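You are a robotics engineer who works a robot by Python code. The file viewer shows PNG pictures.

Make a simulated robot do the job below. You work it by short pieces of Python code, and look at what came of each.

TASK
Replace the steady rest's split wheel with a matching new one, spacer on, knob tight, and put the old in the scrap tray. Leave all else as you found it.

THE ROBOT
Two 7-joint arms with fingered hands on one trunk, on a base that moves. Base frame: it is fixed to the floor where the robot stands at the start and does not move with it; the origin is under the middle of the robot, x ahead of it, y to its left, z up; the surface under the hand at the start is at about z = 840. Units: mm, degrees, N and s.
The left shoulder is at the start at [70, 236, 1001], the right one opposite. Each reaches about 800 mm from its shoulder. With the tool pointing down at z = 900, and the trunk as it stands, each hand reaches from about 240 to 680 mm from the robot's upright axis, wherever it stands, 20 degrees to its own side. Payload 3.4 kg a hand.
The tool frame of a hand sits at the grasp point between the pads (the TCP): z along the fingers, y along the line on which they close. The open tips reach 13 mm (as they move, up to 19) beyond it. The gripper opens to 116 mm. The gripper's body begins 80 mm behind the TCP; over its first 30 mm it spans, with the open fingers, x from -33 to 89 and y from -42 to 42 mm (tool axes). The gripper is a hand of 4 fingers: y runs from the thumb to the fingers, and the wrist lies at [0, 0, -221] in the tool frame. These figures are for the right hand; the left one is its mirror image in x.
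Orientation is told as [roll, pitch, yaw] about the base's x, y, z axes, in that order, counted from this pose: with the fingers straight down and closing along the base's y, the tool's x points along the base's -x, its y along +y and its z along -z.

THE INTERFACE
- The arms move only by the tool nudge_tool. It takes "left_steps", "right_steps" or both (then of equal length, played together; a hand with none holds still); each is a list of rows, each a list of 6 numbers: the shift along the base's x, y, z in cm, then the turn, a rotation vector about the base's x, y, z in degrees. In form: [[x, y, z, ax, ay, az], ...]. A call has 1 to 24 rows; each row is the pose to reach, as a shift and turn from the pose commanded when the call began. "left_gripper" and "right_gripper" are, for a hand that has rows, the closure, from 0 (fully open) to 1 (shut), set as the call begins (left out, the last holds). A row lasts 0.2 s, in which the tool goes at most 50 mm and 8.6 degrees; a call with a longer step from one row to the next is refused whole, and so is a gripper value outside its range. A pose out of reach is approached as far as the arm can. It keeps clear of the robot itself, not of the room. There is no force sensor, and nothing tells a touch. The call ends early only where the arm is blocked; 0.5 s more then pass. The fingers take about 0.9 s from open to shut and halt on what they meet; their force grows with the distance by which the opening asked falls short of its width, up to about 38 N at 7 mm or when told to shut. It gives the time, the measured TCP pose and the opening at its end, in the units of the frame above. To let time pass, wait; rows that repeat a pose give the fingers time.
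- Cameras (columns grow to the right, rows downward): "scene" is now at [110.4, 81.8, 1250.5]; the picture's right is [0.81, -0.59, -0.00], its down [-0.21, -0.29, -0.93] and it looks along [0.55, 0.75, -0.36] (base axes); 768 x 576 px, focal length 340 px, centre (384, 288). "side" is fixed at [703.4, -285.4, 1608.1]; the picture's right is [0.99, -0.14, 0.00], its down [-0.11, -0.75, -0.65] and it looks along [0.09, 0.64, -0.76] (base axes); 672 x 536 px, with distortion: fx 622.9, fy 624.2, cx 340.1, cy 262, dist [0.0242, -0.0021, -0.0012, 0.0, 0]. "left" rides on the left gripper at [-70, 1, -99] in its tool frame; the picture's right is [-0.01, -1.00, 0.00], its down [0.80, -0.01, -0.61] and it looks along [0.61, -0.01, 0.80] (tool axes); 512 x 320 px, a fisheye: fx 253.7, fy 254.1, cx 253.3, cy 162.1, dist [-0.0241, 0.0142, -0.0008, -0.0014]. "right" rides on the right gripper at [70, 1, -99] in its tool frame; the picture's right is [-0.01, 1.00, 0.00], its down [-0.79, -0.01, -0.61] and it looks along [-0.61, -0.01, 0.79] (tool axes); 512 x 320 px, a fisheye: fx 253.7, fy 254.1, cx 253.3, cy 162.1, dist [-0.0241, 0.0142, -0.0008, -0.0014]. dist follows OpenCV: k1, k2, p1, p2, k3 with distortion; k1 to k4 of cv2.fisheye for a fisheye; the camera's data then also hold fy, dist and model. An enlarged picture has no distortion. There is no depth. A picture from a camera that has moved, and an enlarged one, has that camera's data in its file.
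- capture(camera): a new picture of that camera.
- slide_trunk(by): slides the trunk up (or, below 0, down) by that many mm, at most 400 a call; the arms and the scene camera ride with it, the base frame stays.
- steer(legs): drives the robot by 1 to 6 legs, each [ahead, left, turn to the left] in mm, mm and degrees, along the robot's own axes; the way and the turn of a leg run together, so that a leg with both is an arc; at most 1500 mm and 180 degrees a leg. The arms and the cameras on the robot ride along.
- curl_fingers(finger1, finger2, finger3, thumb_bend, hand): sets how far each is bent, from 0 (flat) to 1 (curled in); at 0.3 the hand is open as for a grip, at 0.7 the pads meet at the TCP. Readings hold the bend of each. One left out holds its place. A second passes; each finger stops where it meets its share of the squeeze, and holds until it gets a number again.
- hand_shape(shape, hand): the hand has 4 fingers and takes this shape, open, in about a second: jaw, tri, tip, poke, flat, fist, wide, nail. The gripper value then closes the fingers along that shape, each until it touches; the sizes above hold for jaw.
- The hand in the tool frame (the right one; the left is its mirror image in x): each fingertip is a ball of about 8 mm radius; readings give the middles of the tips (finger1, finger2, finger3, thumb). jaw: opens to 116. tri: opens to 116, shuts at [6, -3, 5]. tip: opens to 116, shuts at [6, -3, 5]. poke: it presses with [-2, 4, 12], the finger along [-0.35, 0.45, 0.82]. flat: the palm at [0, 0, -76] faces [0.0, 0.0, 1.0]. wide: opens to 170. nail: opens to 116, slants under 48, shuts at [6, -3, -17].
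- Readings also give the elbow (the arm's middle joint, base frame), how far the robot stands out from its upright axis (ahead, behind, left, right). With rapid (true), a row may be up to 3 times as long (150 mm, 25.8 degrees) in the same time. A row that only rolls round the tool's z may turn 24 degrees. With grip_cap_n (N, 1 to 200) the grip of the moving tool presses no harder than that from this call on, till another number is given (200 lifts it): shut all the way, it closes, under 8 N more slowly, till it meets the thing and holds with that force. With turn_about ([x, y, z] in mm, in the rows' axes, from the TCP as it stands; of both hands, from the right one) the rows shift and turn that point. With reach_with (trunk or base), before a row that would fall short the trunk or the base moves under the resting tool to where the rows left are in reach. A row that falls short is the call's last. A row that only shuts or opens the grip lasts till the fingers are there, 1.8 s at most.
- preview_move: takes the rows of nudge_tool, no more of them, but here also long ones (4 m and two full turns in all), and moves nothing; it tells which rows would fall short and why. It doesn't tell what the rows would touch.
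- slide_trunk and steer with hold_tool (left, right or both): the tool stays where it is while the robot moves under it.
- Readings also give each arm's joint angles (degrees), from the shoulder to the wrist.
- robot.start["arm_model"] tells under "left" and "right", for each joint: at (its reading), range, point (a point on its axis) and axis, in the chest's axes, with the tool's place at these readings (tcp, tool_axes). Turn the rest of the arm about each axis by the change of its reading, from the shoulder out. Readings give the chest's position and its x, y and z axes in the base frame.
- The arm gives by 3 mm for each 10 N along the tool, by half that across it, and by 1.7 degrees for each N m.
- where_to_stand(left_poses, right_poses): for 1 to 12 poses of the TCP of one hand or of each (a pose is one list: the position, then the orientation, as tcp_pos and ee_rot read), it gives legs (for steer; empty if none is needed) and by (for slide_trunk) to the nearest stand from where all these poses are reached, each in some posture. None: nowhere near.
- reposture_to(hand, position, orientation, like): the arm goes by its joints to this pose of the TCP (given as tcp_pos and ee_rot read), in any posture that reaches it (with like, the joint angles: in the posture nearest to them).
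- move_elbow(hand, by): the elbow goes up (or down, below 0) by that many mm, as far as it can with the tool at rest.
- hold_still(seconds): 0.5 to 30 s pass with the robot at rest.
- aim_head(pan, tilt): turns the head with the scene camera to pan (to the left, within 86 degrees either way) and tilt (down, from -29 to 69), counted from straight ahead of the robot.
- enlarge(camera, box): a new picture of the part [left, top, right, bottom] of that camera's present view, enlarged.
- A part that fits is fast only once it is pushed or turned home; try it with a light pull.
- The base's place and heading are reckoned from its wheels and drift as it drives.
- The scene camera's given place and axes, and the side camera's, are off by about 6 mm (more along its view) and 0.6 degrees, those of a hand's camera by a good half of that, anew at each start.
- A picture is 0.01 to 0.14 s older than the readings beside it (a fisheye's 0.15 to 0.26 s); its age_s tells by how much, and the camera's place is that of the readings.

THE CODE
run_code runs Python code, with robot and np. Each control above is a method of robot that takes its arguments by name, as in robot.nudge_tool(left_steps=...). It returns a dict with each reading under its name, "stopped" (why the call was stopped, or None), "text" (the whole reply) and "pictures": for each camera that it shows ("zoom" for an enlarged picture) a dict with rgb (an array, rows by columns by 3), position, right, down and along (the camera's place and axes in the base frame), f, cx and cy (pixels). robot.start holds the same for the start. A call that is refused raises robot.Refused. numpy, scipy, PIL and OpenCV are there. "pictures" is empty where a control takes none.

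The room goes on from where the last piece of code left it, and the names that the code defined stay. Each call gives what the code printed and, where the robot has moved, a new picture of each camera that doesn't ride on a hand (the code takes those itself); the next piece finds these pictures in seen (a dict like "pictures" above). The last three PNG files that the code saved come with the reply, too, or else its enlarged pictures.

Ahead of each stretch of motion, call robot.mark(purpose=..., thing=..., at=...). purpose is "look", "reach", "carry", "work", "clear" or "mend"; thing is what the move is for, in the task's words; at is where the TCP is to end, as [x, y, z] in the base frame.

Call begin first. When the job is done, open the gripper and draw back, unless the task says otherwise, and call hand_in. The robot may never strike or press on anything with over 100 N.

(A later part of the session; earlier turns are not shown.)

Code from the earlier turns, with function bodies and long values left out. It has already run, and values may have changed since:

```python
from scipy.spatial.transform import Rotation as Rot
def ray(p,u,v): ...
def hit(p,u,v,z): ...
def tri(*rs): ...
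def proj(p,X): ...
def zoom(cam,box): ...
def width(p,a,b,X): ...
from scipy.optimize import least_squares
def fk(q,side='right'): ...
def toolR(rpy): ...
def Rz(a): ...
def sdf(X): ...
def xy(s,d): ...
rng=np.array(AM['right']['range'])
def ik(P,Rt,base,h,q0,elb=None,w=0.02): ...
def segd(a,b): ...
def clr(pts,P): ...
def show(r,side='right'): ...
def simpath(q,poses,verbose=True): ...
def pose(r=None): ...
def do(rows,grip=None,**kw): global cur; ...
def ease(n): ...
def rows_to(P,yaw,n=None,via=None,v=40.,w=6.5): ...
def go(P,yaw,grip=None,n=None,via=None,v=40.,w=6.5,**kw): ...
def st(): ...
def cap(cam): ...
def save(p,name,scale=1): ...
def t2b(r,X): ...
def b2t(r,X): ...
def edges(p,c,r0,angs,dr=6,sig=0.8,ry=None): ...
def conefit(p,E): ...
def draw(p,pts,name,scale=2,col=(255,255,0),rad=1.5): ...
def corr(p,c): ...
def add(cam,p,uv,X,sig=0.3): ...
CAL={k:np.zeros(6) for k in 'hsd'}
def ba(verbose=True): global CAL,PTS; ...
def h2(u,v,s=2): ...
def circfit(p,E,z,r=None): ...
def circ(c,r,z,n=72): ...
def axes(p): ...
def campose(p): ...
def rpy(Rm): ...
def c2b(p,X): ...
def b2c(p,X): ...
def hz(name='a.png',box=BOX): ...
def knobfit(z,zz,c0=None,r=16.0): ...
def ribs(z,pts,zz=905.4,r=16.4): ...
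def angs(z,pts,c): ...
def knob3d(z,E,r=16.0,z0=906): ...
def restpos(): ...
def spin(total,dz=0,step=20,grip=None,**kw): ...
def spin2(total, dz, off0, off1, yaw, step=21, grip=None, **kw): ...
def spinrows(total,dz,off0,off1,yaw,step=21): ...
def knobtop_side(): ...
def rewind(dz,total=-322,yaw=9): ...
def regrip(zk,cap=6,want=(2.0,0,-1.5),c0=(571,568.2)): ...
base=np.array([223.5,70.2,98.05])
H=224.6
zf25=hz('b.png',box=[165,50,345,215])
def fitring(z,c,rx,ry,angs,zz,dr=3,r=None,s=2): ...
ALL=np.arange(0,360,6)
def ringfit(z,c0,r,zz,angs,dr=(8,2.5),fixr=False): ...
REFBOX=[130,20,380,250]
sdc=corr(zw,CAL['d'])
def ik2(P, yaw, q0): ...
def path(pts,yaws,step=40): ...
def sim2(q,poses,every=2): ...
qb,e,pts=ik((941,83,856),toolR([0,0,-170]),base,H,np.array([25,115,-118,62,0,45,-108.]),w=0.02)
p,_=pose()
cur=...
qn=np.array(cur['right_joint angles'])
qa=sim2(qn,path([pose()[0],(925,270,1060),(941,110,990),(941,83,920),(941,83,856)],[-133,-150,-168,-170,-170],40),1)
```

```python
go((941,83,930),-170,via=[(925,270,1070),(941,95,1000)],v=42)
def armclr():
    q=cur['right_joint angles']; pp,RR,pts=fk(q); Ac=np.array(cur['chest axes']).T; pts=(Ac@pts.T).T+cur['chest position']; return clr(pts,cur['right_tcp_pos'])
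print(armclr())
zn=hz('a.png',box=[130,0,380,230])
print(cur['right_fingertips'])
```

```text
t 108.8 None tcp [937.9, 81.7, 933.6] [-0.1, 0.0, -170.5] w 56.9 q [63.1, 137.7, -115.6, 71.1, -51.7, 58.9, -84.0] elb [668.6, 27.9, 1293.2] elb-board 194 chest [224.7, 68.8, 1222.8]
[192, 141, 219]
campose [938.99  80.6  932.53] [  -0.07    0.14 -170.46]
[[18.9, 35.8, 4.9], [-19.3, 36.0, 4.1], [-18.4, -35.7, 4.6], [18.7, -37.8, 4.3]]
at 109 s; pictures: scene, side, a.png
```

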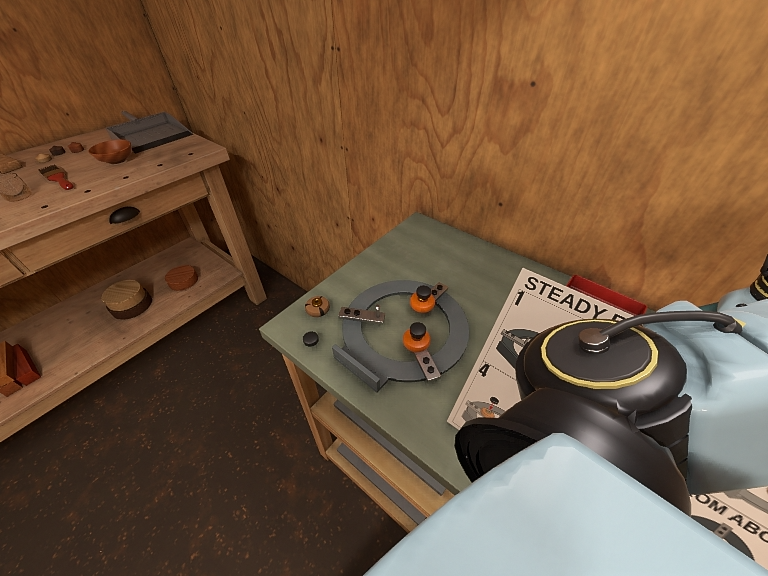

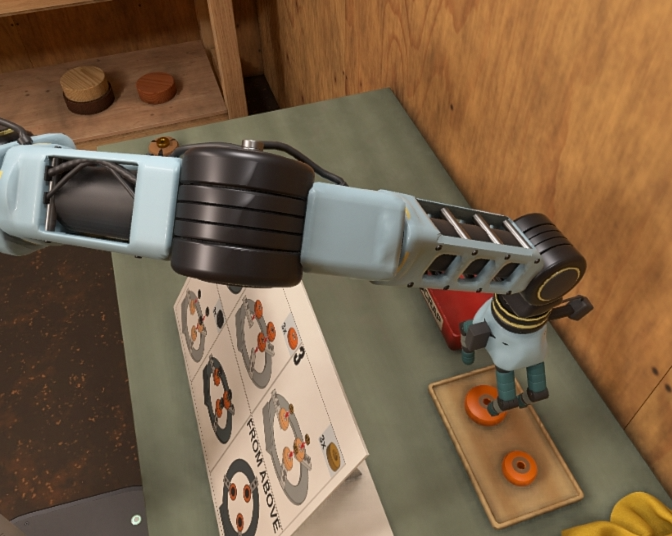

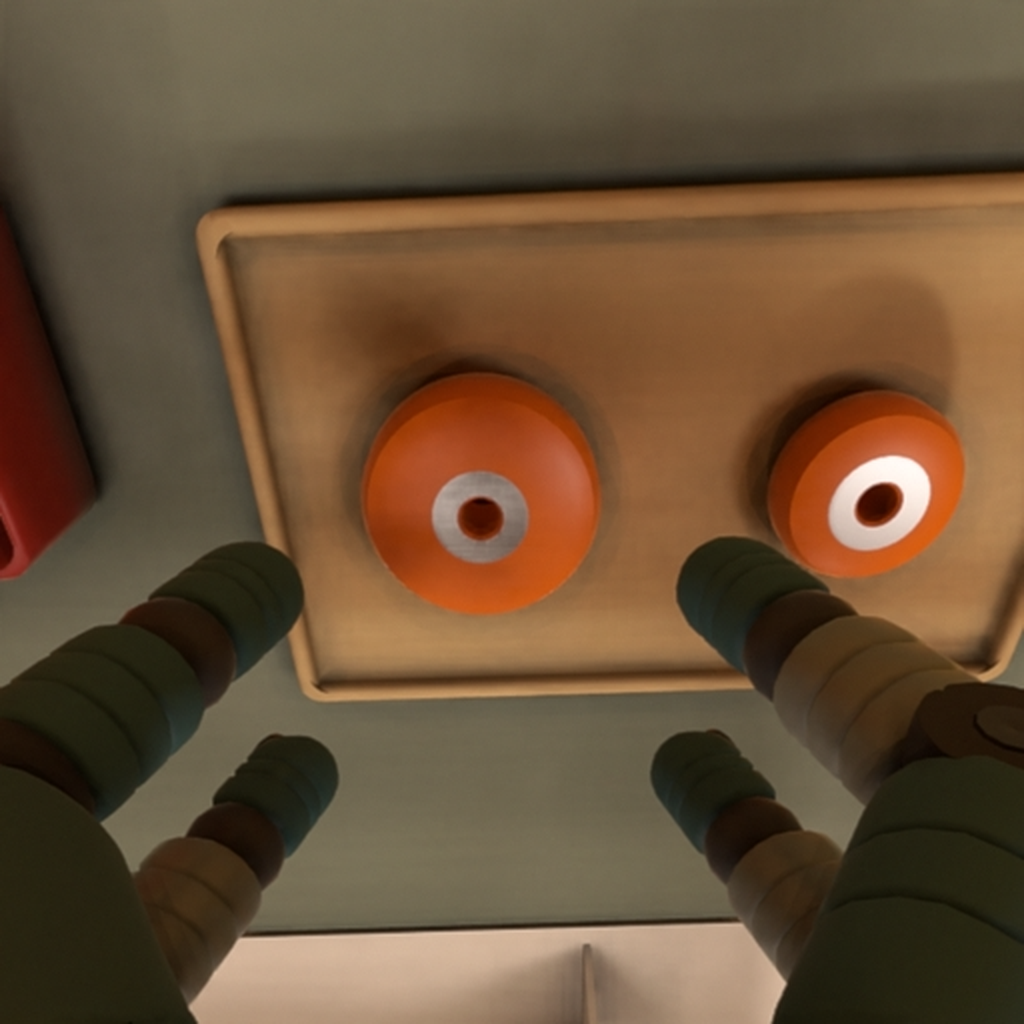

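```python
zn2=zoom('right',[212,55,288,128]); zn2['r']=cur; save(zn2,'a.png',2)
c,Eh=fitring(zn,(480,517),48,46,ALL,863,dr=2); print('hub',c); uv=proj(corr(zn,CAL['h']),[c[0],c[1],863])[0]
print(tri(ray(corr(zn,CAL['h']),*uv),ray(sdc,282.5,131)))
for zz in (859,862,865):
    c,Er=fitring(zn,(483,503),113,111,np.r_[np.arange(20,160,5),np.arange(230,310,5)],zz,dr=2); print('rim',c,zz)
print('width',width(zn,h2(362,490),h2(602,490),[c[0],c[1],852]-(corr(zn,CAL['h'])['position']-zn['position'])))
print('old width',width(zf25,h2(271,425),h2(711,425),[571.5,569.9,869]-(corr(zf25,CAL['h'])['position']-zf25['position'])))
for u,v in [(208,222),(312,695)]: print('tray corner',hit(corr(zn,CAL['h']),*h2(u,v),846))
qn=np.array(cur['right_joint angles'])
for el in (None,100,115):
    q=qn if el is None else ik(pose()[0],toolR([0,0,-170]),base,H,qn,elb=el)[0]
    print(el,np.round(q)); sim2(q,path([pose()[0],(941,83,856)],[-170,-170],20),10)
```

```text
hub [941.47  84.46  11.13]
(array([940.91,  84.05, 860.99]), [0.42017149462586445, 0.42017149462583964])
rim [940.83  84.06  26.65] 859
rim [942.06  84.17  26.2 ] 862
rim [943.3   84.29  25.75] 865
width 57.1594455607965
old width 56.139901310027454
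tray corner [988.65 147.4  846.  ]
tray corner [872.59 125.27 846.  ]
None [  63.  138. -116.   71.  -52.   59.  -84.]
[939.  82. 914.] -170 [  65.  136. -119.   70.  -52.   57.  -84.] e0.0 elb [ 679.   33. 1287.] [185, 132, 218]
[941.  83. 856.] -170 [  76.  131. -129.   64.  -53.   53.  -85.] e0.0 elb [ 691.   42. 1247.] [143, 97, 222]
100 [  47.  132. -121.   72.  -29.   51.  -94.]
[939.  82. 914.] -170 [  50.  130. -124.   70.  -29.   50.  -95.] e0.0 elb [ 691.   73. 1313.] [200, 150, 218]
[941.  83. 856.] -170 [  62.  123. -135.   64.  -29.   46.  -96.] e0.0 elb [ 705.   78. 1270.] [161, 117, 222]
115 [  29.  125. -124.   72.   -0.   48. -110.]
[939.  82. 914.] -170 [  31.  122. -126.   70.    1.   47. -111.] e0.0 elb [ 703.  126. 1323.] [201, 161, 218]
[941.  83. 856.] -170 [  42.  113. -138.   64.    5.   43. -113.] e0.0 elb [ 716.  131. 1278.] [165, 130, 222]
at 109 s; pictures: a.png
```

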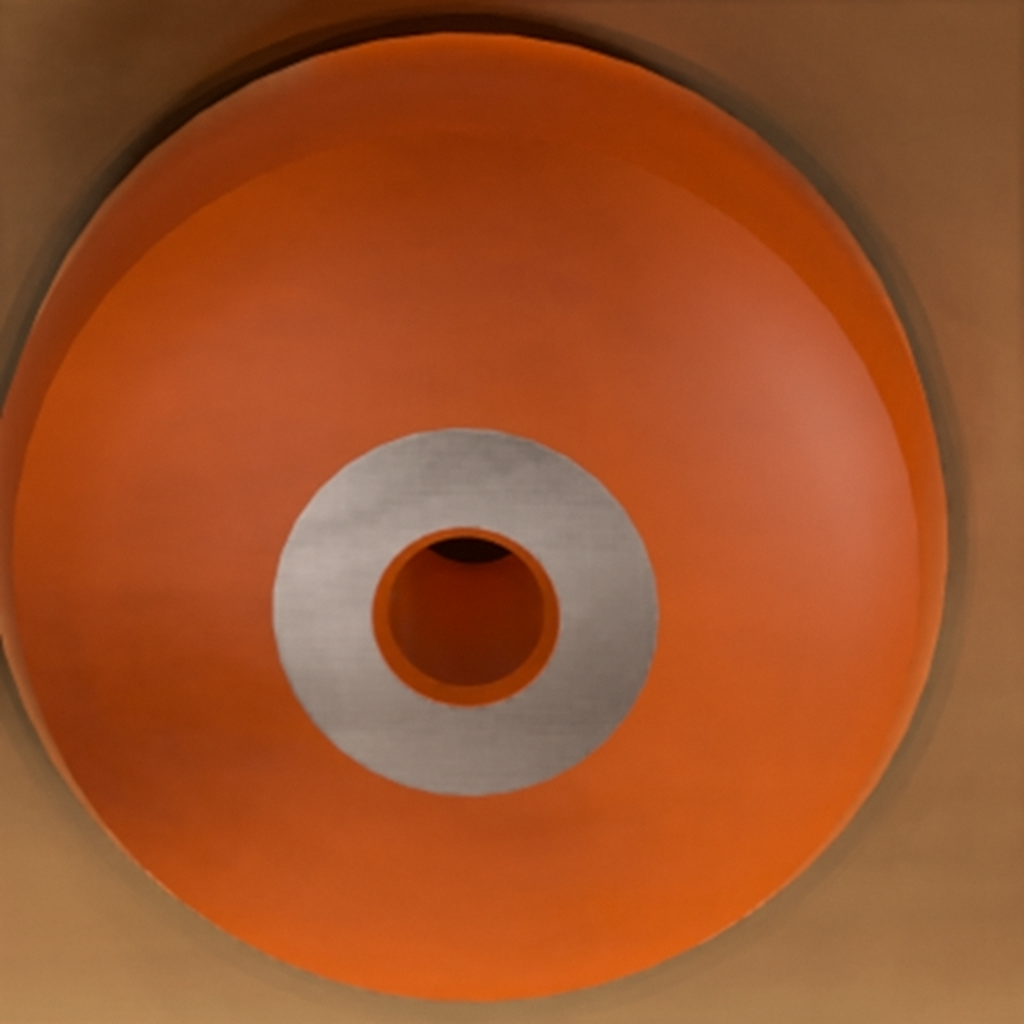

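```python
cur=robot.move_elbow(hand='right',by=35); st(); print(armclr())
z=hz(None,box=[130,0,380,230])
c,E=ringfit(z,(942,84.5),11.0,864.5,ALL,dr=(8,2)); X,Xt=knob3d(z,E,r=11.0,z0=864); print(c,X,Xt)
P,Rm=campose(z); Xt=b2c(z,[c[0],c[1],864.5])[0]; d=np.r_[c[:2],864.5]-P-toolR([0,0,-170])@[0.3,0,0]; d[2]=870-P[2]; print(d)
do([list(d/10*t)+[0,0,0.4*t] for t in ease(5)]); st(); print(armclr())
zn3=hz('a.png',box=[150,75,360,250])
c,E=ringfit(zn3,c[:2],11.0,864.5,ALL,dr=(9,2)); print(c,knob3d(zn3,E,r=11.0,z0=864)); draw(zn3,[E],'a.png')
```

```text
t 110.0 None tcp [938.2, 81.8, 933.4] [-0.1, 0.0, -170.5] w 56.9 q [43.8, 129.9, -122.0, 70.9, -22.3, 50.3, -97.7] elb [688.3, 83.4, 1329.7] elb-board 223 chest [224.4, 68.7, 1225.1]
[209, 163, 219]
campose [939.31  80.66 932.41] [  -0.09    0.15 -170.47]
[941.66  83.09  11.06] [942.04  83.13 865.41] [ 2.92 -1.88 67.02]
[  2.05   2.38 -62.41]
t 111.4 None tcp [944.1, 84.6, 871.1] [-0.2, -0.1, -169.9] w 56.9 q [55.0, 121.8, -133.3, 63.5, -20.8, 46.8, -99.4] elb [707.6, 90.4, 1282.1] elb-board 174 chest [224.6, 68.9, 1225.1]
[169, 129, 226]
campose [944.59  83.89 871.85] [  -0.13   -0.04 -169.83]
[940.48  83.57  11.1 ] (array([941.19,  83.67, 865.49]), array([-3.38, -0.37,  6.36]))
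at 111 s; pictures: scene, side, a.png
```

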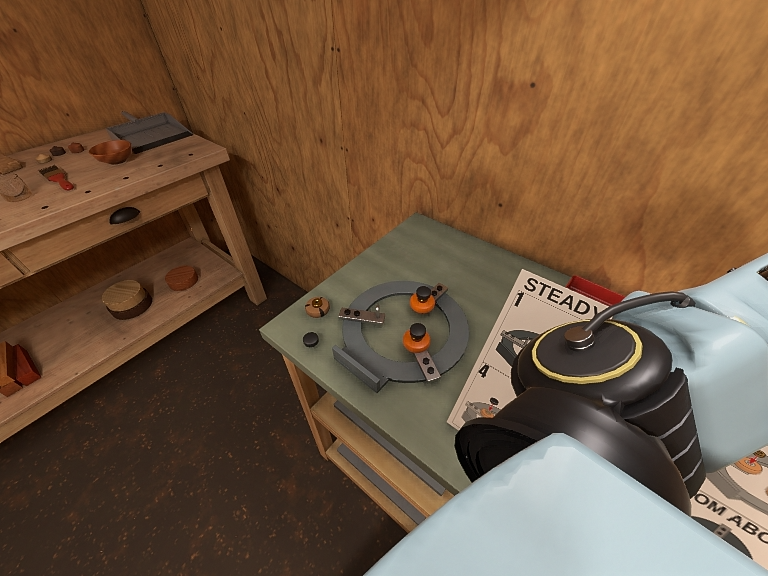

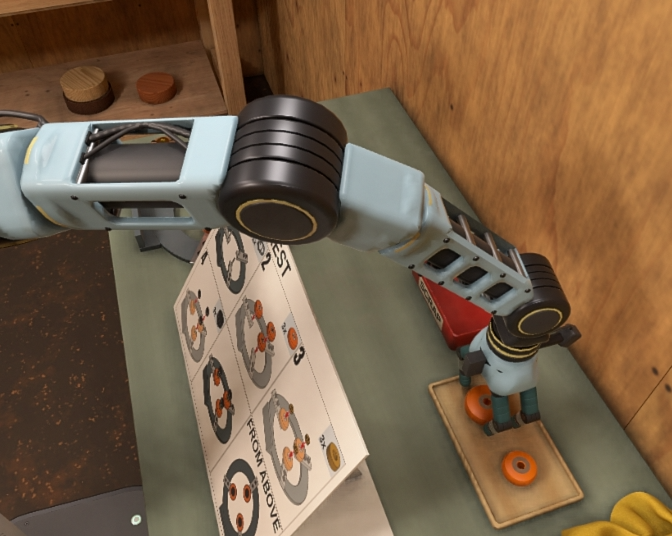

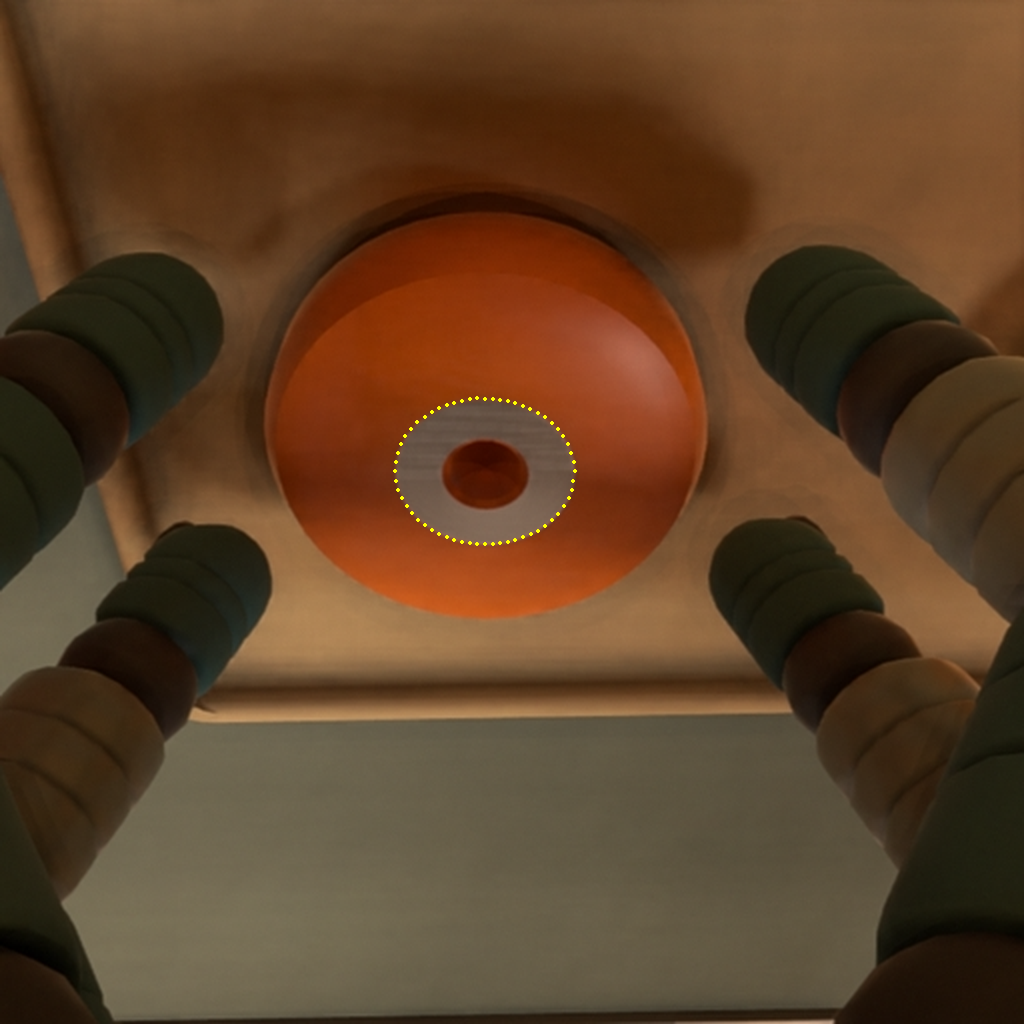

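```python
P,Rm=campose(zn3); d=Rm@np.array([-3.8,-0.3,12.6]); print(d)
do([list(d/10*t)+[0,0,0] for t in (0.45,0.85,1.0)]); st()
z=hz(None,box=[150,75,360,250])
c,E=ringfit(z,(941,83.6),11.0,865,ALL,dr=(9,2)); X,Xt=knob3d(z,E,r=11.0,z0=864); print(X,Xt)
d=Rm@(Xt-[0.3,0,-6.0]); d=np.clip(d,-2.5,2.5); d[np.abs(d)<0.7]=0; print(d)
robot.mark(purpose='carry',thing='matching new wheel, onto the stud',at=[571.5,569,874])
do([list(d/10)+[0,0,0]]*4,grip=1.0,grip_cap_n=14); st(); print(cur['right_fingertips'],armclr())
zn4=hz('a.png',box=[150,75,360,250])
c,E=ringfit(zn4,(941,83.6),11.0,865,ALL,dr=(9,2)); print(knob3d(zn4,E,r=11.0,z0=864))
qn=np.array(cur['right_joint angles'])
q=sim2(qn,path([pose()[0],(941,83,990),(900,330,1020),(790,510,1020),(572,569,960),(572,569,874)],[-170,-170,-130,-95,-46,-46]))
```

```text
[ -3.81  -0.35 -12.6 ]
t 112.4 None tcp [941.4, 84.6, 857.9] [-0.1, 0.0, -169.9] w 56.9 q [57.2, 120.9, -135.9, 63.4, -20.6, 45.2, -99.6] elb [707.0, 91.7, 1274.3] elb-board 166 chest [224.5, 68.8, 1225.1]
campose [942.01  84.32 857.68] [  -0.03    0.02 -169.9 ]
[941.62  85.36 863.69] [-0.2  -1.09 -6.02]
[0.   0.99 0.  ]
t 113.7 None tcp [941.8, 84.7, 858.9] [-0.1, 0.0, -169.9] w 40.2 q [57.0, 120.8, -135.6, 63.4, -20.6, 45.3, -99.4] elb [704.7, 94.8, 1274.0] elb-board 166 chest [224.7, 68.8, 1225.1]
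[[19.0, 27.7, 4.2], [-19.5, 27.8, 4.2], [-19.1, -26.9, 4.5], [18.1, -25.9, 4.4]] [163, 122, 225]
campose [941.73  84.25 859.27] [  -0.18   -0.06 -169.9 ]
(array([941.59,  83.35, 866.53]), array([-0.3 ,  0.83, -7.25]))
[942.  84. 892.] -170 [  50.  125. -128.   67.  -22.   47.  -98.] e0.0 elb [ 701.   88. 1300.] [187, 141, 221]
[941.  83. 957.] -170 [  41.  133. -119.   72.  -23.   53.  -97.] e0.0 elb [ 683.   83. 1341.] [220, 178, 220]
[935. 118. 994.] -164 [  34.  136. -109.   77.  -25.   55.  -98.] e0.0 elb [ 672.   93. 1367.] [237, 204, 221]
[ 923.  189. 1003.] -153 [ 28. 136. -98.  82. -28.  55. -98.] e0.0 elb [ 671.  114. 1378.] [240, 213, 223]
[ 912.  259. 1011.] -141 [ 23. 134. -86.  83. -32.  57. -98.] e0.0 elb [ 674.  137. 1380.] [239, 221, 226]
[ 900.  330. 1020.] -130 [ 18. 130. -73.  80. -36.  60. -99.] e0.0 elb [ 681.  163. 1373.] [232, 225, 228]
[ 863.  390. 1020.] -118 [ 13. 128. -61.  84. -41.  60. -99.] e0.0 elb [ 682.  183. 1372.] [231, 219, 204]
[ 827.  450. 1020.] -107 [   6.  124.  -47.   83.  -46.   63. -100.] e0.0 elb [ 684.  209. 1363.] [224, 210, 196]
[ 790.  510. 1020.] -95 [  -7.  120.  -28.   79.  -50.   66. -102.] e0.0 elb [ 684.  245. 1348.] [215, 204, 213]
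[ 717.  530. 1000.] -79 [ -11.  121.  -20.   90.  -55.   62. -105.] e0.0 elb [ 678.  257. 1351.] [217, 188, 199]
[645. 549. 980.] -62 [ -22.  123.   -8.   97.  -58.   58. -108.] e0.0 elb [ 666.  284. 1351.] [219, 186, 213]
[572. 569. 960.] -46 [ -36.  129.    5.   99.  -58.   53. -113.] e0.0 elb [ 641.  324. 1350.] [224, 201, 246]
[572. 569. 903.] -46 [ -47.  130.    8.   96.  -60.   46. -112.] e0.0 elb [ 634.  349. 1326.] [210, 179, 246]
[572. 569. 874.] -46 [ -53.  131.    9.   94.  -60.   42. -112.] e0.0 elb [ 629.  361. 1311.] [200, 169, 246]
at 114 s; pictures: scene, side, a.png
```

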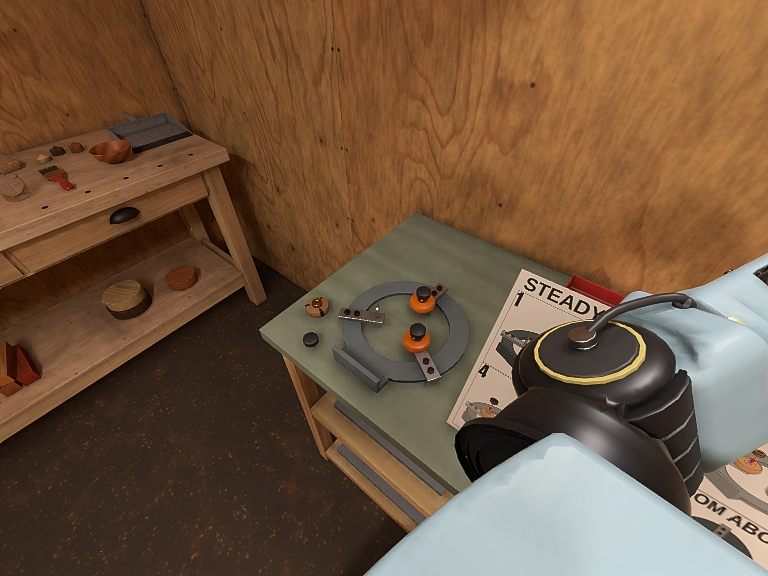

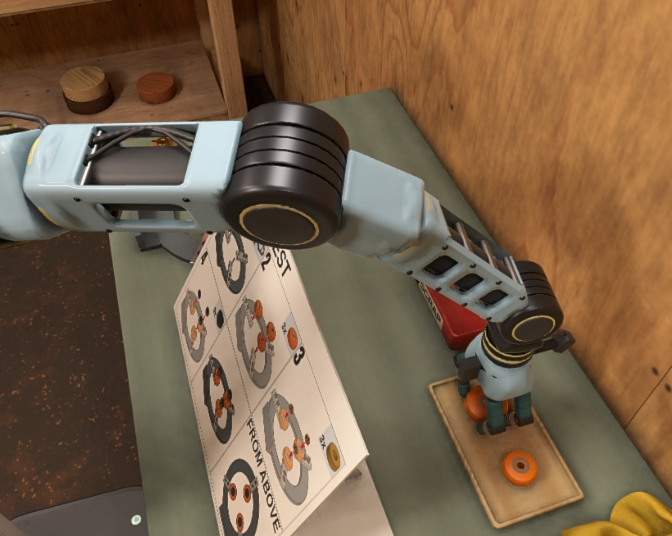

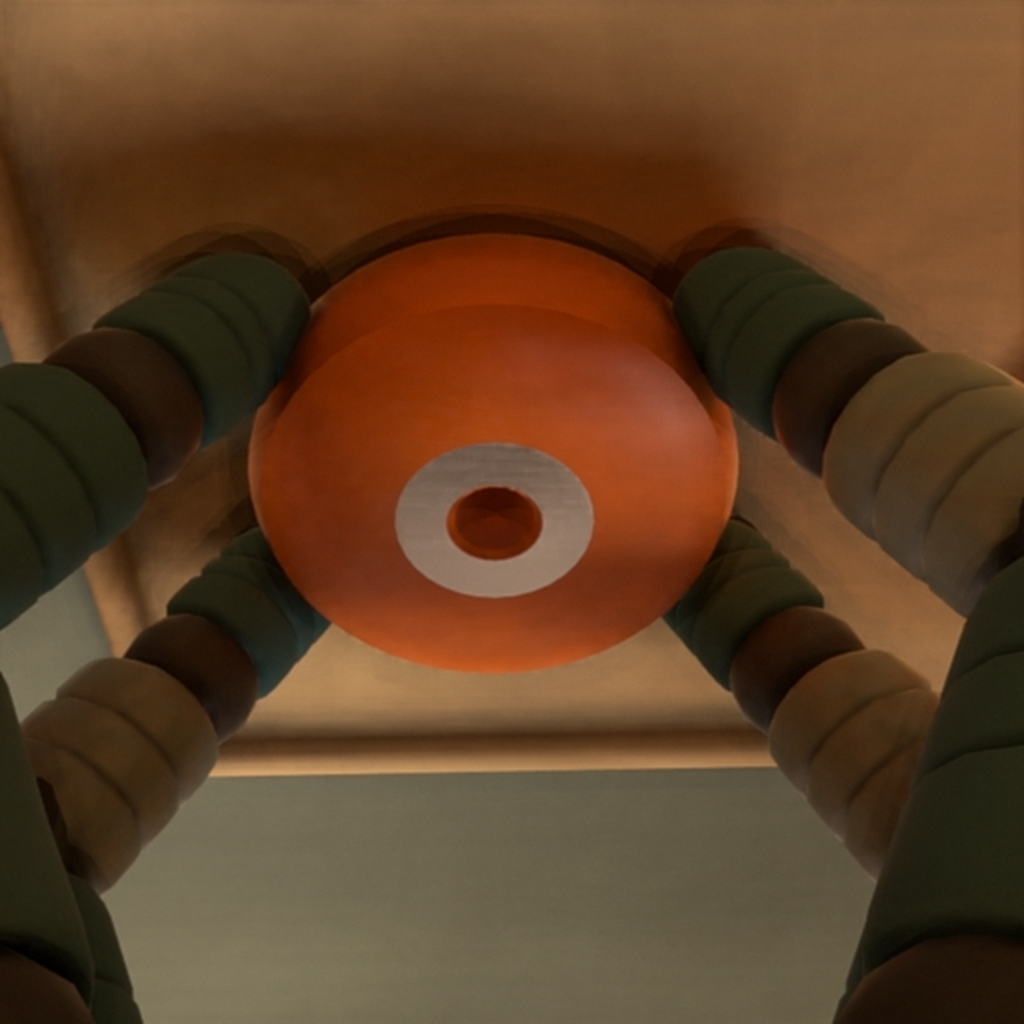

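```python
print('to spacer'); q1=sim2(q,path([(572,569,874),(572,569,940),(465,687,930),(465,687,853)],[-46,-46,-80,-80]),2)
print('to knob'); q2=sim2(q,path([(572,569,874),(572,569,940),(427,614,930),(427,614,856)],[-46,-46,-40,-40]),2)
print('from a higher elbow')
for el in (130,160):
    for P,y in (((465,687,853),-80),((427,614,856),-40),((572,569,874),-46)):
        qq,e,pts=ik(P,toolR([0,0,y]),base,H,q,elb=el); print(P,np.round(qq),round(e,1),np.round(pts[3]))
```

```text
to spacer
[572. 569. 907.] -46 [ -46.  130.    7.   96.  -59.   46. -112.] e0.0 elb [ 634.  347. 1328.] [212, 181, 246]
[545. 598. 938.] -54 [ -48.  136.   12.   92.  -53.   50. -105.] e0.0 elb [ 611.  362. 1339.] [225, 214, 280]
[492. 658. 932.] -72 [-62. 146.  23.  75. -46.  55. -88.] e0.0 elb [ 561.  407. 1312.] [226, 239, 348]
[465. 687. 892.] -80 [-65. 146.  25.  77. -51.  46. -75.] e31.5 elb [ 560.  411. 1301.] [220, 231, 360]
[465. 687. 853.] -80 [-65. 146.  20.  81. -51.  37. -74.] e50.2 elb [ 562.  411. 1299.] [218, 225, 335]
to knob
[572. 569. 907.] -46 [ -46.  130.    7.   96.  -59.   46. -112.] e0.0 elb [ 634.  347. 1328.] [212, 181, 246]
[536. 580. 938.] -44 [ -45.  134.   11.   98.  -57.   49. -110.] e0.0 elb [ 618.  353. 1345.] [226, 210, 264]
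[463. 603. 932.] -42 [ -53.  144.   20.   93.  -54.   49. -106.] e0.0 elb [ 574.  388. 1339.] [236, 244, 302]
[427. 614. 893.] -40 [ -65.  146.   30.   88.  -60.   49. -101.] e0.6 elb [ 558.  412. 1302.] [221, 233, 322]
[427. 614. 856.] -40 [ -65.  146.   25.   91.  -61.   40. -100.] e19.5 elb [ 560.  411. 1301.] [219, 227, 317]
from a higher elbow
(465, 687, 853) [-63. 144.  20.  85. -54.  36. -73.] 58.5 [ 571.  405. 1305.]
(427, 614, 856) [-63. 144.  24.  94. -64.  38. -98.] 28.4 [ 570.  405. 1306.]
(572, 569, 874) [ -52.  144.   -3.   94.  -37.   33. -125.] 0.0 [ 583.  384. 1337.]
(465, 687, 853) [-63. 144.  20.  85. -54.  36. -73.] 58.5 [ 571.  405. 1305.]
(427, 614, 856) [-63. 144.  24.  94. -64.  38. -98.] 28.4 [ 570.  405. 1306.]
(572, 569, 874) [ -52.  144.   -3.   94.  -37.   33. -125.] 0.0 [ 583.  384. 1337.]
at 114 s; pictures: none, as the robot has not moved
```

```python
H0=H
for H in (150,120,90):
    print('=== H',H)
    qs_,e,pts=ik((572,569,930),toolR([0,0,-46]),base,H,q,w=0.02)
    qs_=sim2(qs_,path([(572,569,930),(572,569,874)],[-46,-46],30),9)
    q1=sim2(qs_,path([(572,569,874),(572,569,940),(465,687,930),(465,687,853)],[-46,-46,-80,-80]),99)
    q2=sim2(qs_,path([(572,569,874),(572,569,940),(427,614,930),(427,614,856)],[-46,-46,-40,-40]),99)
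    q3=sim2(q1,path([(465,687,853),(465,687,960),(790,510,1000),(950,275,960),(955,270,860)],[-80,-80,-115,-170,-170]),5)
H=H0
```

```text
=== H 150
[572. 569. 902.] -46 [ -33.  130.    4.   99.  -57.   55. -114.] e0.0 elb [ 639.  319. 1284.] [165, 147, 246]
[572. 569. 874.] -46 [ -38.  130.    5.   99.  -58.   51. -113.] e0.0 elb [ 637.  330. 1273.] [158, 138, 246]
[572. 569. 907.] -46 [ -32.  130.    4.  100.  -56.   56. -114.] e0.0 elb [ 640.  317. 1286.] [167, 149, 246]
[465. 687. 853.] -80 [-65. 146.  30.  73. -51.  54. -76.] e17.2 elb [ 558.  412. 1227.] [168, 177, 370]
[572. 569. 907.] -46 [ -32.  130.    4.  100.  -56.   56. -114.] e0.0 elb [ 640.  317. 1286.] [167, 149, 246]
[427. 614. 856.] -40 [ -59.  146.   28.   90.  -57.   52. -102.] e0.0 elb [ 560.  402. 1251.] [178, 189, 319]
[465. 687. 889.] -80 [-65. 146.  35.  68. -52.  63. -77.] e6.1 elb [ 557.  412. 1229.] [170, 180, 381]
[562. 634. 972.] -90 [-45. 129.  29.  80. -59.  74. -71.] e0.0 elb [ 631.  345. 1262.] [152, 157, 311]
[725. 545. 992.] -108 [ -5. 101.   5.  83. -79.  91. -69.] e0.1 elb [ 711.  241. 1201.] [87, 97, 217]
[850. 422. 985.] -136 [ 30. 120. -53.  81. -61.  77. -69.] e0.0 elb [ 701.  162. 1262.] [140, 148, 203]
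[950. 275. 960.] -170 [ 39. 126. -81.  67. -50.  72. -64.] e0.0 elb [ 698.  122. 1258.] [141, 142, 266]
[955. 270. 860.] -170 [ 44. 116. -96.  64. -47.  60. -67.] e0.0 elb [ 715.  139. 1216.] [102, 100, 272]
=== H 120
[572. 569. 902.] -46 [ -28.  130.    4.  100.  -55.   59. -114.] e0.0 elb [ 641.  307. 1264.] [147, 132, 246]
[572. 569. 874.] -46 [ -32.  130.    4.   99.  -57.   55. -114.] e0.0 elb [ 640.  318. 1255.] [140, 123, 246]
[572. 569. 907.] -46 [ -27.  130.    4.  100.  -55.   60. -114.] e0.0 elb [ 641.  306. 1266.] [148, 134, 246]
[465. 687. 853.] -80 [-65. 146.  34.  69. -52.  61. -77.] e7.6 elb [ 557.  412. 1199.] [153, 161, 379]
[572. 569. 907.] -46 [ -27.  130.    4.  100.  -55.   60. -114.] e0.0 elb [ 641.  306. 1266.] [148, 134, 246]
[427. 614. 856.] -40 [ -54.  146.   27.   91.  -54.   55. -103.] e0.0 elb [ 562.  393. 1238.] [166, 176, 319]
[465. 687. 889.] -80 [-64. 146.  38.  66. -53.  69. -77.] e0.0 elb [ 555.  411. 1203.] [155, 163, 382]
[562. 634. 972.] -90 [-43. 129.  31.  79. -59.  79. -72.] e0.0 elb [ 632.  340. 1238.] [129, 134, 311]
[725. 545. 992.] -108 [ -9. 100.  15.  82. -81.  97. -70.] e0.0 elb [ 710.  244. 1171.] [58, 68, 217]
[850. 422. 985.] -136 [ -56.   74.   83.   80. -105.  114.  -66.] e0.0 elb [ 723.  171. 1090.] [4, 30, 203]
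[950. 275. 960.] -170 [ -61.   62.   97.   66. -118.  114.  -61.] e0.0 elb [ 714.  115. 1072.] [5, 23, 266]
[955. 270. 860.] -170 [ -52.   56.   81.   65. -119.  101.  -62.] e0.0 elb [ 703.  105. 1036.] [10, 28, 272]
=== H 90
[572. 569. 902.] -46 [ -24.  130.    4.   99.  -54.   64. -115.] e0.0 elb [ 641.  297. 1242.] [128, 116, 246]
[572. 569. 874.] -46 [ -28.  130.    4.  100.  -56.   60. -114.] e0.0 elb [ 641.  306. 1234.] [122, 106, 246]
[572. 569. 907.] -46 [ -23.  130.    4.   99.  -54.   65. -115.] e0.0 elb [ 641.  295. 1244.] [129, 118, 246]
[465. 687. 853.] -80 [-65. 146.  38.  66. -54.  68. -77.] e0.1 elb [ 555.  412. 1170.] [141, 148, 382]
[572. 569. 907.] -46 [ -23.  130.    4.   99.  -54.   65. -115.] e0.0 elb [ 641.  295. 1244.] [129, 118, 246]
[427. 614. 856.] -40 [ -50.  146.   27.   92.  -52.   58. -104.] e0.0 elb [ 564.  383. 1222.] [153, 160, 319]
[465. 687. 889.] -80 [-61. 146.  39.  65. -53.  72. -78.] e0.0 elb [ 556.  406. 1185.] [144, 151, 382]
[562. 634. 972.] -90 [-42. 129.  35.  77. -60.  84. -72.] e0.0 elb [ 632.  338. 1211.] [106, 109, 311]
[725. 545. 992.] -108 [-12. 102.  22.  79. -80. 101. -70.] e0.0 elb [ 707.  248. 1149.] [36, 47, 217]
[850. 422. 985.] -136 [ 39. 118. -46.  77. -69.  92. -68.] e0.0 elb [ 706.  154. 1188.] [73, 80, 203]
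[950. 275. 960.] -170 [ 49. 127. -72.  64. -62.  86. -61.] e0.0 elb [ 697.  105. 1190.] [81, 81, 266]
[955. 270. 860.] -170 [ 55. 122. -88.  66. -61.  73. -62.] e0.0 elb [ 708.  109. 1159.] [50, 49, 272]
at 114 s; pictures: none, as the robot has not moved
```

```python
H=224.6
q1=sim2(qn,path([pose()[0],(941,83,990),(910,290,1080),(835,415,1130)],[-170,-170,-140,-115]),3)
for el in (0,-15):
    qq=q1
    for e_ in np.linspace(fk(q1)[2][3][2],el,10): qq,e,pts=ik((835,415,1130),toolR([0,0,-115]),base,H,qq,elb=e_)
    print('elbow down',np.round(qq),e,np.round(pts[3]),clr(pts,(835,415,1130)))
    q2=sim2(qq,path([(835,415,1130),(735,520,1105),(600,580,1030),(572,569,920),(572,569,874)],[-115,-90,-55,-46,-46]),1)
```

```text
[942.  84. 892.] -170 [  50.  125. -128.   67.  -22.   47.  -98.] e0.0 elb [ 701.   88. 1300.] [187, 141, 221]
[941.  83. 990.] -170 [  38.  136. -115.   73.  -23.   56.  -97.] e0.0 elb [ 674.   82. 1358.] [232, 197, 220]
[ 926.  186. 1035.] -155 [ 26. 139. -96.  81. -27.  59. -97.] e0.0 elb [ 662.  114. 1391.] [247, 233, 225]
[ 910.  290. 1080.] -140 [ 18. 138. -77.  79. -30.  66. -98.] e0.0 elb [ 659.  148. 1402.] [250, 261, 230]
[ 854.  384. 1118.] -121 [  12.  139.  -58.   83.  -33.   71. -100.] e0.0 elb [ 648.  173. 1416.] [255, 279, 194]
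[ 835.  415. 1130.] -115 [   9.  139.  -51.   82.  -34.   73. -101.] e0.0 elb [ 646.  185. 1417.] [255, 284, 187]
elbow down [ 88. 107. -66.  82. -93. 112. -82.] 0.008463432323545341 [ 724.  154. 1239.] [130, 133, 187]
[ 810.  441. 1124.] -109 [ 87. 104. -66.  84. -91. 111. -83.] e0.0 elb [ 724.  169. 1239.] [130, 133, 178]
[ 785.  468. 1118.] -102 [ 86. 101. -66.  86. -91. 109. -84.] e0.0 elb [ 724.  186. 1238.] [129, 133, 177]
[ 760.  494. 1111.] -96 [ 85.  96. -66.  86. -91. 109. -86.] e0.0 elb [ 722.  207. 1237.] [127, 132, 183]
[ 735.  520. 1105.] -90 [ 84.  91. -67.  86. -91. 108. -88.] e0.0 elb [ 718.  230. 1234.] [125, 130, 196]
[ 708.  532. 1090.] -83 [ 83.  90. -68.  89. -90. 105. -90.] e0.0 elb [ 716.  238. 1232.] [124, 128, 199]
[ 681.  544. 1075.] -76 [ 82.  88. -69.  91. -90. 103. -92.] e0.0 elb [ 713.  248. 1230.] [121, 125, 208]
[ 654.  556. 1060.] -69 [ 81.  85. -70.  93. -90. 101. -95.] e0.0 elb [ 709.  261. 1226.] [118, 121, 219]
[ 627.  568. 1045.] -62 [ 80.  81. -72.  94. -91.  99. -98.] e0.0 elb [ 704.  276. 1222.] [114, 117, 234]
[ 600.  580. 1030.] -55 [  79.   78.  -73.   94.  -92.   97. -101.] e0.0 elb [ 696.  293. 1217.] [110, 111, 251]
[591. 576. 993.] -52 [  75.   78.  -75.   96.  -93.   91. -102.] e0.0 elb [ 697.  291. 1211.] [104, 104, 249]
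[581. 573. 957.] -49 [  72.   77.  -77.   97.  -95.   86. -103.] e0.0 elb [ 696.  291. 1204.] [97, 92, 247]
[572. 569. 920.] -46 [  68.   76.  -80.   97.  -96.   80. -105.] e0.0 elb [ 693.  295. 1196.] [89, 78, 246]
[572. 569. 897.] -46 [  66.   75.  -81.   96.  -98.   77. -105.] e0.0 elb [ 691.  298. 1190.] [84, 69, 246]
[572. 569. 874.] -46 [  64.   74.  -82.   94.  -98.   74. -105.] e0.0 elb [ 688.  301. 1184.] [77, 61, 246]
elbow down [ 88. 107. -66.  82. -93. 112. -82.] 0.017963733086174282 [ 724.  154. 1239.] [130, 133, 187]
[ 810.  441. 1124.] -109 [ 87. 104. -66.  84. -91. 111. -83.] e0.0 elb [ 724.  169. 1239.] [130, 133, 178]
[ 785.  468. 1118.] -102 [ 86. 101. -66.  86. -91. 109. -84.] e0.0 elb [ 724.  186. 1238.] [129, 133, 177]
[ 760.  494. 1111.] -96 [ 85.  96. -67.  86. -91. 109. -86.] e0.0 elb [ 722.  207. 1237.] [127, 132, 183]
[ 735.  520. 1105.] -90 [ 85.  91. -67.  86. -91. 108. -88.] e0.0 elb [ 718.  230. 1234.] [125, 130, 196]
[ 708.  532. 1090.] -83 [ 83.  90. -68.  89. -90. 105. -90.] e0.0 elb [ 716.  238. 1232.] [124, 128, 199]
[ 681.  544. 1075.] -76 [ 82.  88. -69.  91. -90. 103. -92.] e0.0 elb [ 713.  248. 1230.] [121, 125, 208]
[ 654.  556. 1060.] -69 [ 81.  85. -70.  93. -90. 101. -95.] e0.0 elb [ 709.  261. 1226.] [118, 121, 219]
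[ 627.  568. 1045.] -62 [ 80.  81. -72.  94. -91.  99. -98.] e0.0 elb [ 704.  276. 1222.] [114, 117, 234]
[ 600.  580. 1030.] -55 [  79.   78.  -73.   94.  -92.   97. -101.] e0.0 elb [ 696.  293. 1217.] [110, 111, 251]
[591. 576. 993.] -52 [  75.   78.  -75.   96.  -93.   91. -102.] e0.0 elb [ 697.  291. 1211.] [104, 104, 249]
[581. 573. 957.] -49 [  72.   77.  -77.   97.  -95.   86. -103.] e0.0 elb [ 696.  291. 1204.] [97, 92, 247]
[572. 569. 920.] -46 [  68.   76.  -80.   97.  -96.   80. -105.] e0.0 elb [ 693.  295. 1196.] [89, 78, 246]
[572. 569. 897.] -46 [  66.   75.  -81.   96.  -98.   77. -105.] e0.0 elb [ 691.  298. 1190.] [84, 69, 246]
[572. 569. 874.] -46 [  64.   74.  -82.   94.  -98.   74. -105.] e0.0 elb [ 688.  301. 1184.] [77, 61, 246]
at 114 s; pictures: none, as the robot has not moved
```

```python
p,_=pose()
go((805,450,1110),-108,via=[p+[0,0,110],(915,280,1070)],v=38); print(armclr())
qn=np.array(cur['right_joint angles']); P=pose()[0]
for el in (10,0,-10):
    qq=qn
    for e_ in np.linspace(fk(qn)[2][3][2],el,12): qq,e,pts=ik(P,toolR([0,0,-108]),base,H,qq,elb=e_)
    print('elbow down',np.round(qq),round(e,2),np.round(pts[3]),clr(pts,P))
    q2=sim2(qq,path([P,(735,520,1100),(600,580,1040),(572,569,1000)],[-108,-90,-55,-46]),3)
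zn5=hz('a.png',box=[150,75,360,250])
```

```text
t 118.4 None tcp [804.5, 449.2, 1109.6] [-0.1, -0.1, -108.1] w 39.8 q [8.3, 135.1, -43.2, 85.1, -39.7, 71.9, -98.8] elb [654.1, 190.1, 1405.3] elb-board 300 chest [224.9, 69.6, 1225.4]
[248, 266, 178]
elbow down [ 89. 104. -70.  85. -91. 108. -82.] 0.0 [ 724.  171. 1236.] [127, 130, 178]
[ 781.  473. 1106.] -102 [ 88. 100. -70.  86. -91. 108. -84.] e0.0 elb [ 724.  188. 1235.] [126, 130, 178]
[ 701.  535. 1085.] -81 [ 86.  89. -72.  90. -90. 104. -90.] e0.0 elb [ 716.  240. 1232.] [123, 127, 201]
[ 600.  580. 1040.] -55 [  82.   77.  -75.   94.  -91.   98. -101.] e0.0 elb [ 696.  293. 1221.] [113, 115, 251]
[ 572.  569. 1000.] -46 [  78.   78.  -78.  100.  -92.   92. -104.] e0.0 elb [ 697.  291. 1214.] [107, 108, 246]
elbow down [ 99. 103. -78.  85. -94. 111. -83.] 0.0 [ 724.  175. 1226.] [118, 120, 178]
[ 781.  473. 1106.] -102 [ 98. 100. -78.  86. -93. 109. -84.] e0.0 elb [ 724.  190. 1228.] [120, 123, 178]
[ 701.  535. 1085.] -81 [ 95.  89. -81.  90. -90. 104. -90.] e0.0 elb [ 716.  240. 1232.] [123, 128, 201]
[ 600.  580. 1040.] -55 [  91.   78.  -85.   94.  -90.   96. -101.] e0.0 elb [ 696.  293. 1229.] [121, 123, 251]
[ 572.  569. 1000.] -46 [  87.   78.  -87.  100.  -91.   90. -104.] e0.0 elb [ 697.  291. 1222.] [114, 114, 246]
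elbow down [105. 103. -82.  85. -96. 112. -83.] 0.0 [ 724.  177. 1220.] [113, 115, 178]
[ 781.  473. 1106.] -102 [104. 100. -83.  86. -94. 110. -84.] e0.0 elb [ 724.  192. 1224.] [116, 119, 178]
[ 701.  535. 1085.] -81 [101.  89. -87.  90. -90. 104. -90.] e0.0 elb [ 716.  240. 1232.] [124, 128, 201]
[ 600.  580. 1040.] -55 [  96.   78.  -90.   94.  -89.   95. -101.] e0.0 elb [ 696.  292. 1233.] [125, 127, 251]
[ 572.  569. 1000.] -46 [  92.   78.  -93.  100.  -90.   89. -104.] e0.0 elb [ 697.  291. 1227.] [118, 118, 246]
campose [ 803.39  450.17 1109.88] [  -0.05   -0.07 -108.08]
at 118 s; pictures: scene, side, a.png
```

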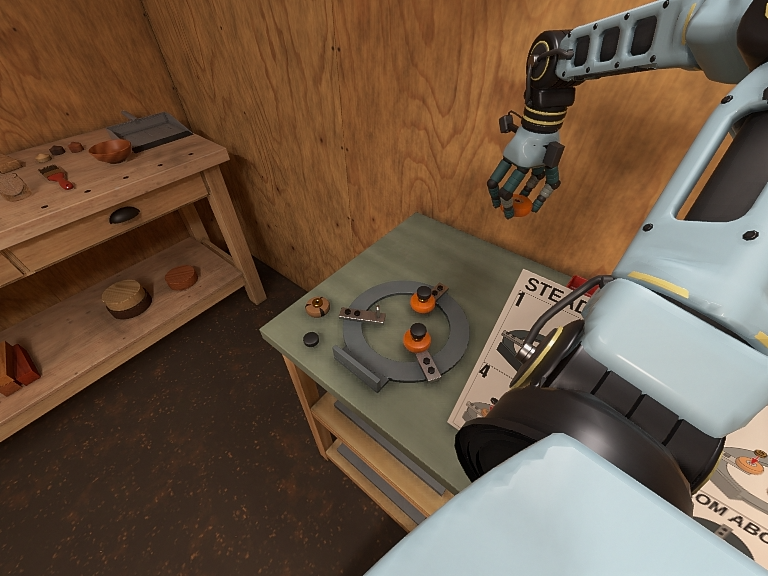

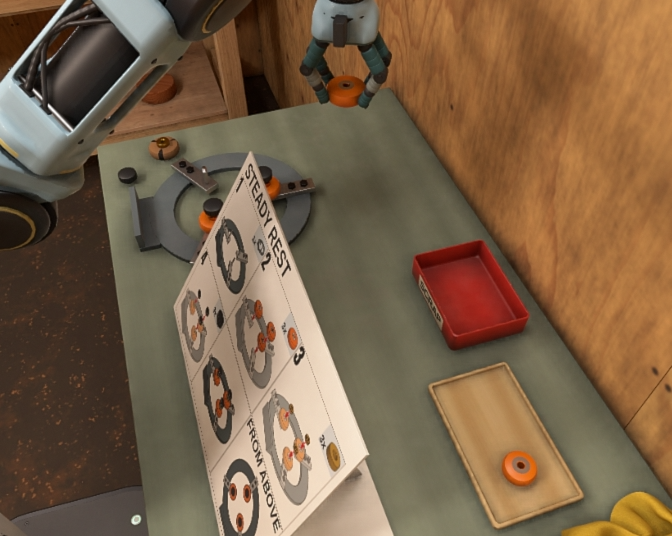

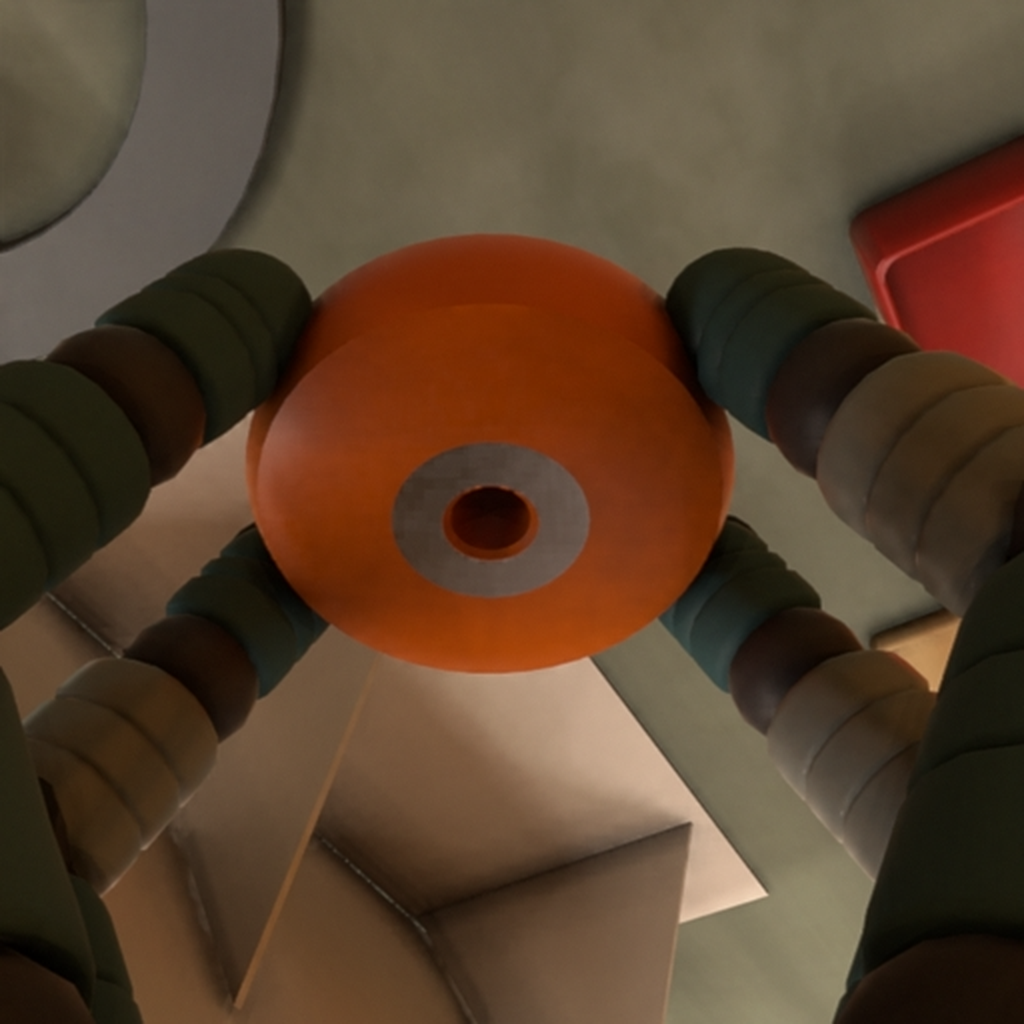

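```python
cur=robot.move_elbow(hand='right',by=-176); st(); print(armclr())
qn=np.array(cur['right_joint angles']); P=pose()[0]
q2=sim2(qn,path([P,(735,520,1100),(600,580,1040),(572,569,1000)],[-108,-90,-55,-46]),2)
if 85<qn[0]<125 and fk(q2)[2][3][2]+1001+H>1210:
    go((571.5,569,990),-46,via=[(735,525,1105),(590,580,1045)],v=38); print(armclr())
    cur=robot.move_elbow(hand='right',by=1285-cur['right_elbow'][2]); st()
```

```text
t 120.7 None tcp [805.0, 448.7, 1109.2] [-0.1, -0.1, -108.1] w 39.8 q [89.1, 103.4, -70.0, 85.0, -91.4, 109.1, -82.5] elb [721.9, 172.7, 1234.8] elb-board 129 chest [225.2, 69.9, 1224.1]
[124, 128, 178]
[ 782.  472. 1106.] -102 [ 88. 100. -70.  86. -91. 108. -84.] e0.0 elb [ 724.  188. 1235.] [126, 130, 178]
[ 735.  520. 1100.] -90 [ 87.  92. -71.  86. -91. 107. -88.] e0.0 elb [ 718.  228. 1234.] [125, 129, 196]
[ 668.  550. 1070.] -72 [ 85.  86. -73.  92. -90. 102. -94.] e0.0 elb [ 711.  255. 1229.] [121, 124, 213]
[ 600.  580. 1040.] -55 [  83.   77.  -75.   94.  -91.   98. -101.] e0.0 elb [ 696.  293. 1221.] [114, 115, 251]
[ 572.  569. 1000.] -46 [  79.   78.  -78.  100.  -92.   92. -104.] e0.0 elb [ 697.  291. 1215.] [107, 108, 246]
t 123.5 None tcp [570.0, 569.1, 990.2] [-0.1, 0.0, -45.9] w 39.8 q [74.4, 77.8, -74.8, 100.0, -93.2, 90.4, -104.4] elb [695.1, 287.6, 1211.0] elb-board 105 chest [223.5, 70.8, 1227.8]
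[105, 104, 246]
t 125.3 None tcp [570.3, 569.3, 990.1] [-0.1, 0.0, -46.1] w 39.8 q [130.7, 72.9, -140.4, 99.9, -80.7, 77.4, -105.1] elb [689.7, 293.3, 1274.2] elb-board 167 chest [223.6, 70.7, 1227.3]
at 125 s; pictures: scene, side
```

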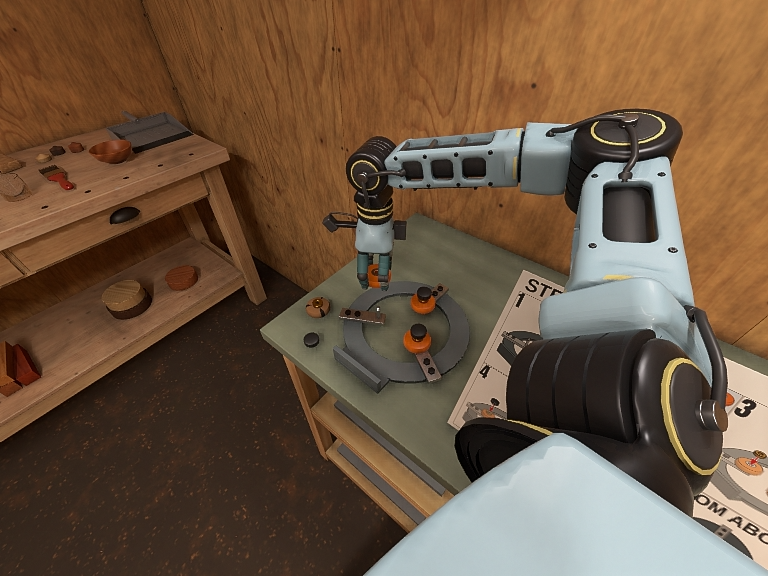

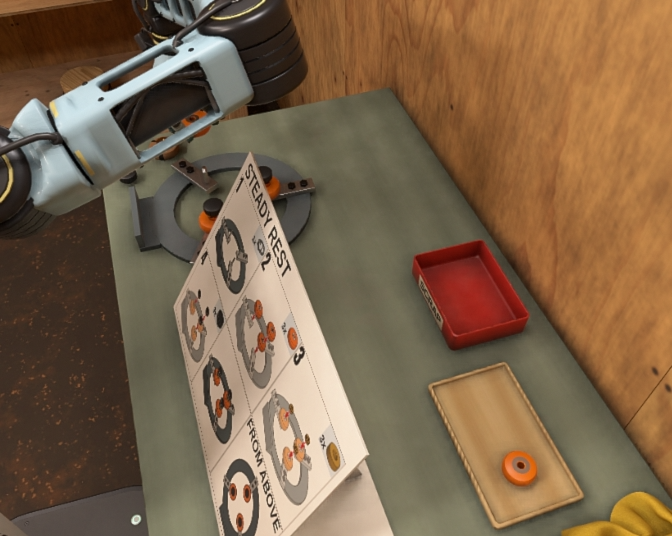

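```python
zA=hz('a.png',box=[205,0,305,100])
p,_=pose()
d=np.array([571.2,568.6,916.5])-campose(zA)[0]; print(d)
do([list(d/10*t)+[0.1*t,0.05*t,0] for t in ease(5)]); st(); print(armclr())
zB=hz('b.png',box=REFBOX)
zdB=zoom('side',[160,130,250,210]); save(zdB,'c.png')
```

```text
campose [570.38 568.97 990.46] [ -0.07   0.11 -46.  ]
[  0.82  -0.37 -73.96]
t 126.9 None tcp [571.1, 570.6, 918.1] [-0.1, -0.1, -46.1] w 39.8 q [111.8, 72.9, -130.7, 97.0, -85.8, 69.5, -104.9] elb [686.6, 309.9, 1241.9] elb-board 135 chest [224.3, 69.8, 1222.3]
[132, 114, 246]
campose [572.92 570.83 916.45] [ -0.02   0.04 -45.9 ]
at 127 s; pictures: scene, side, a.png, b.png, c.png
```

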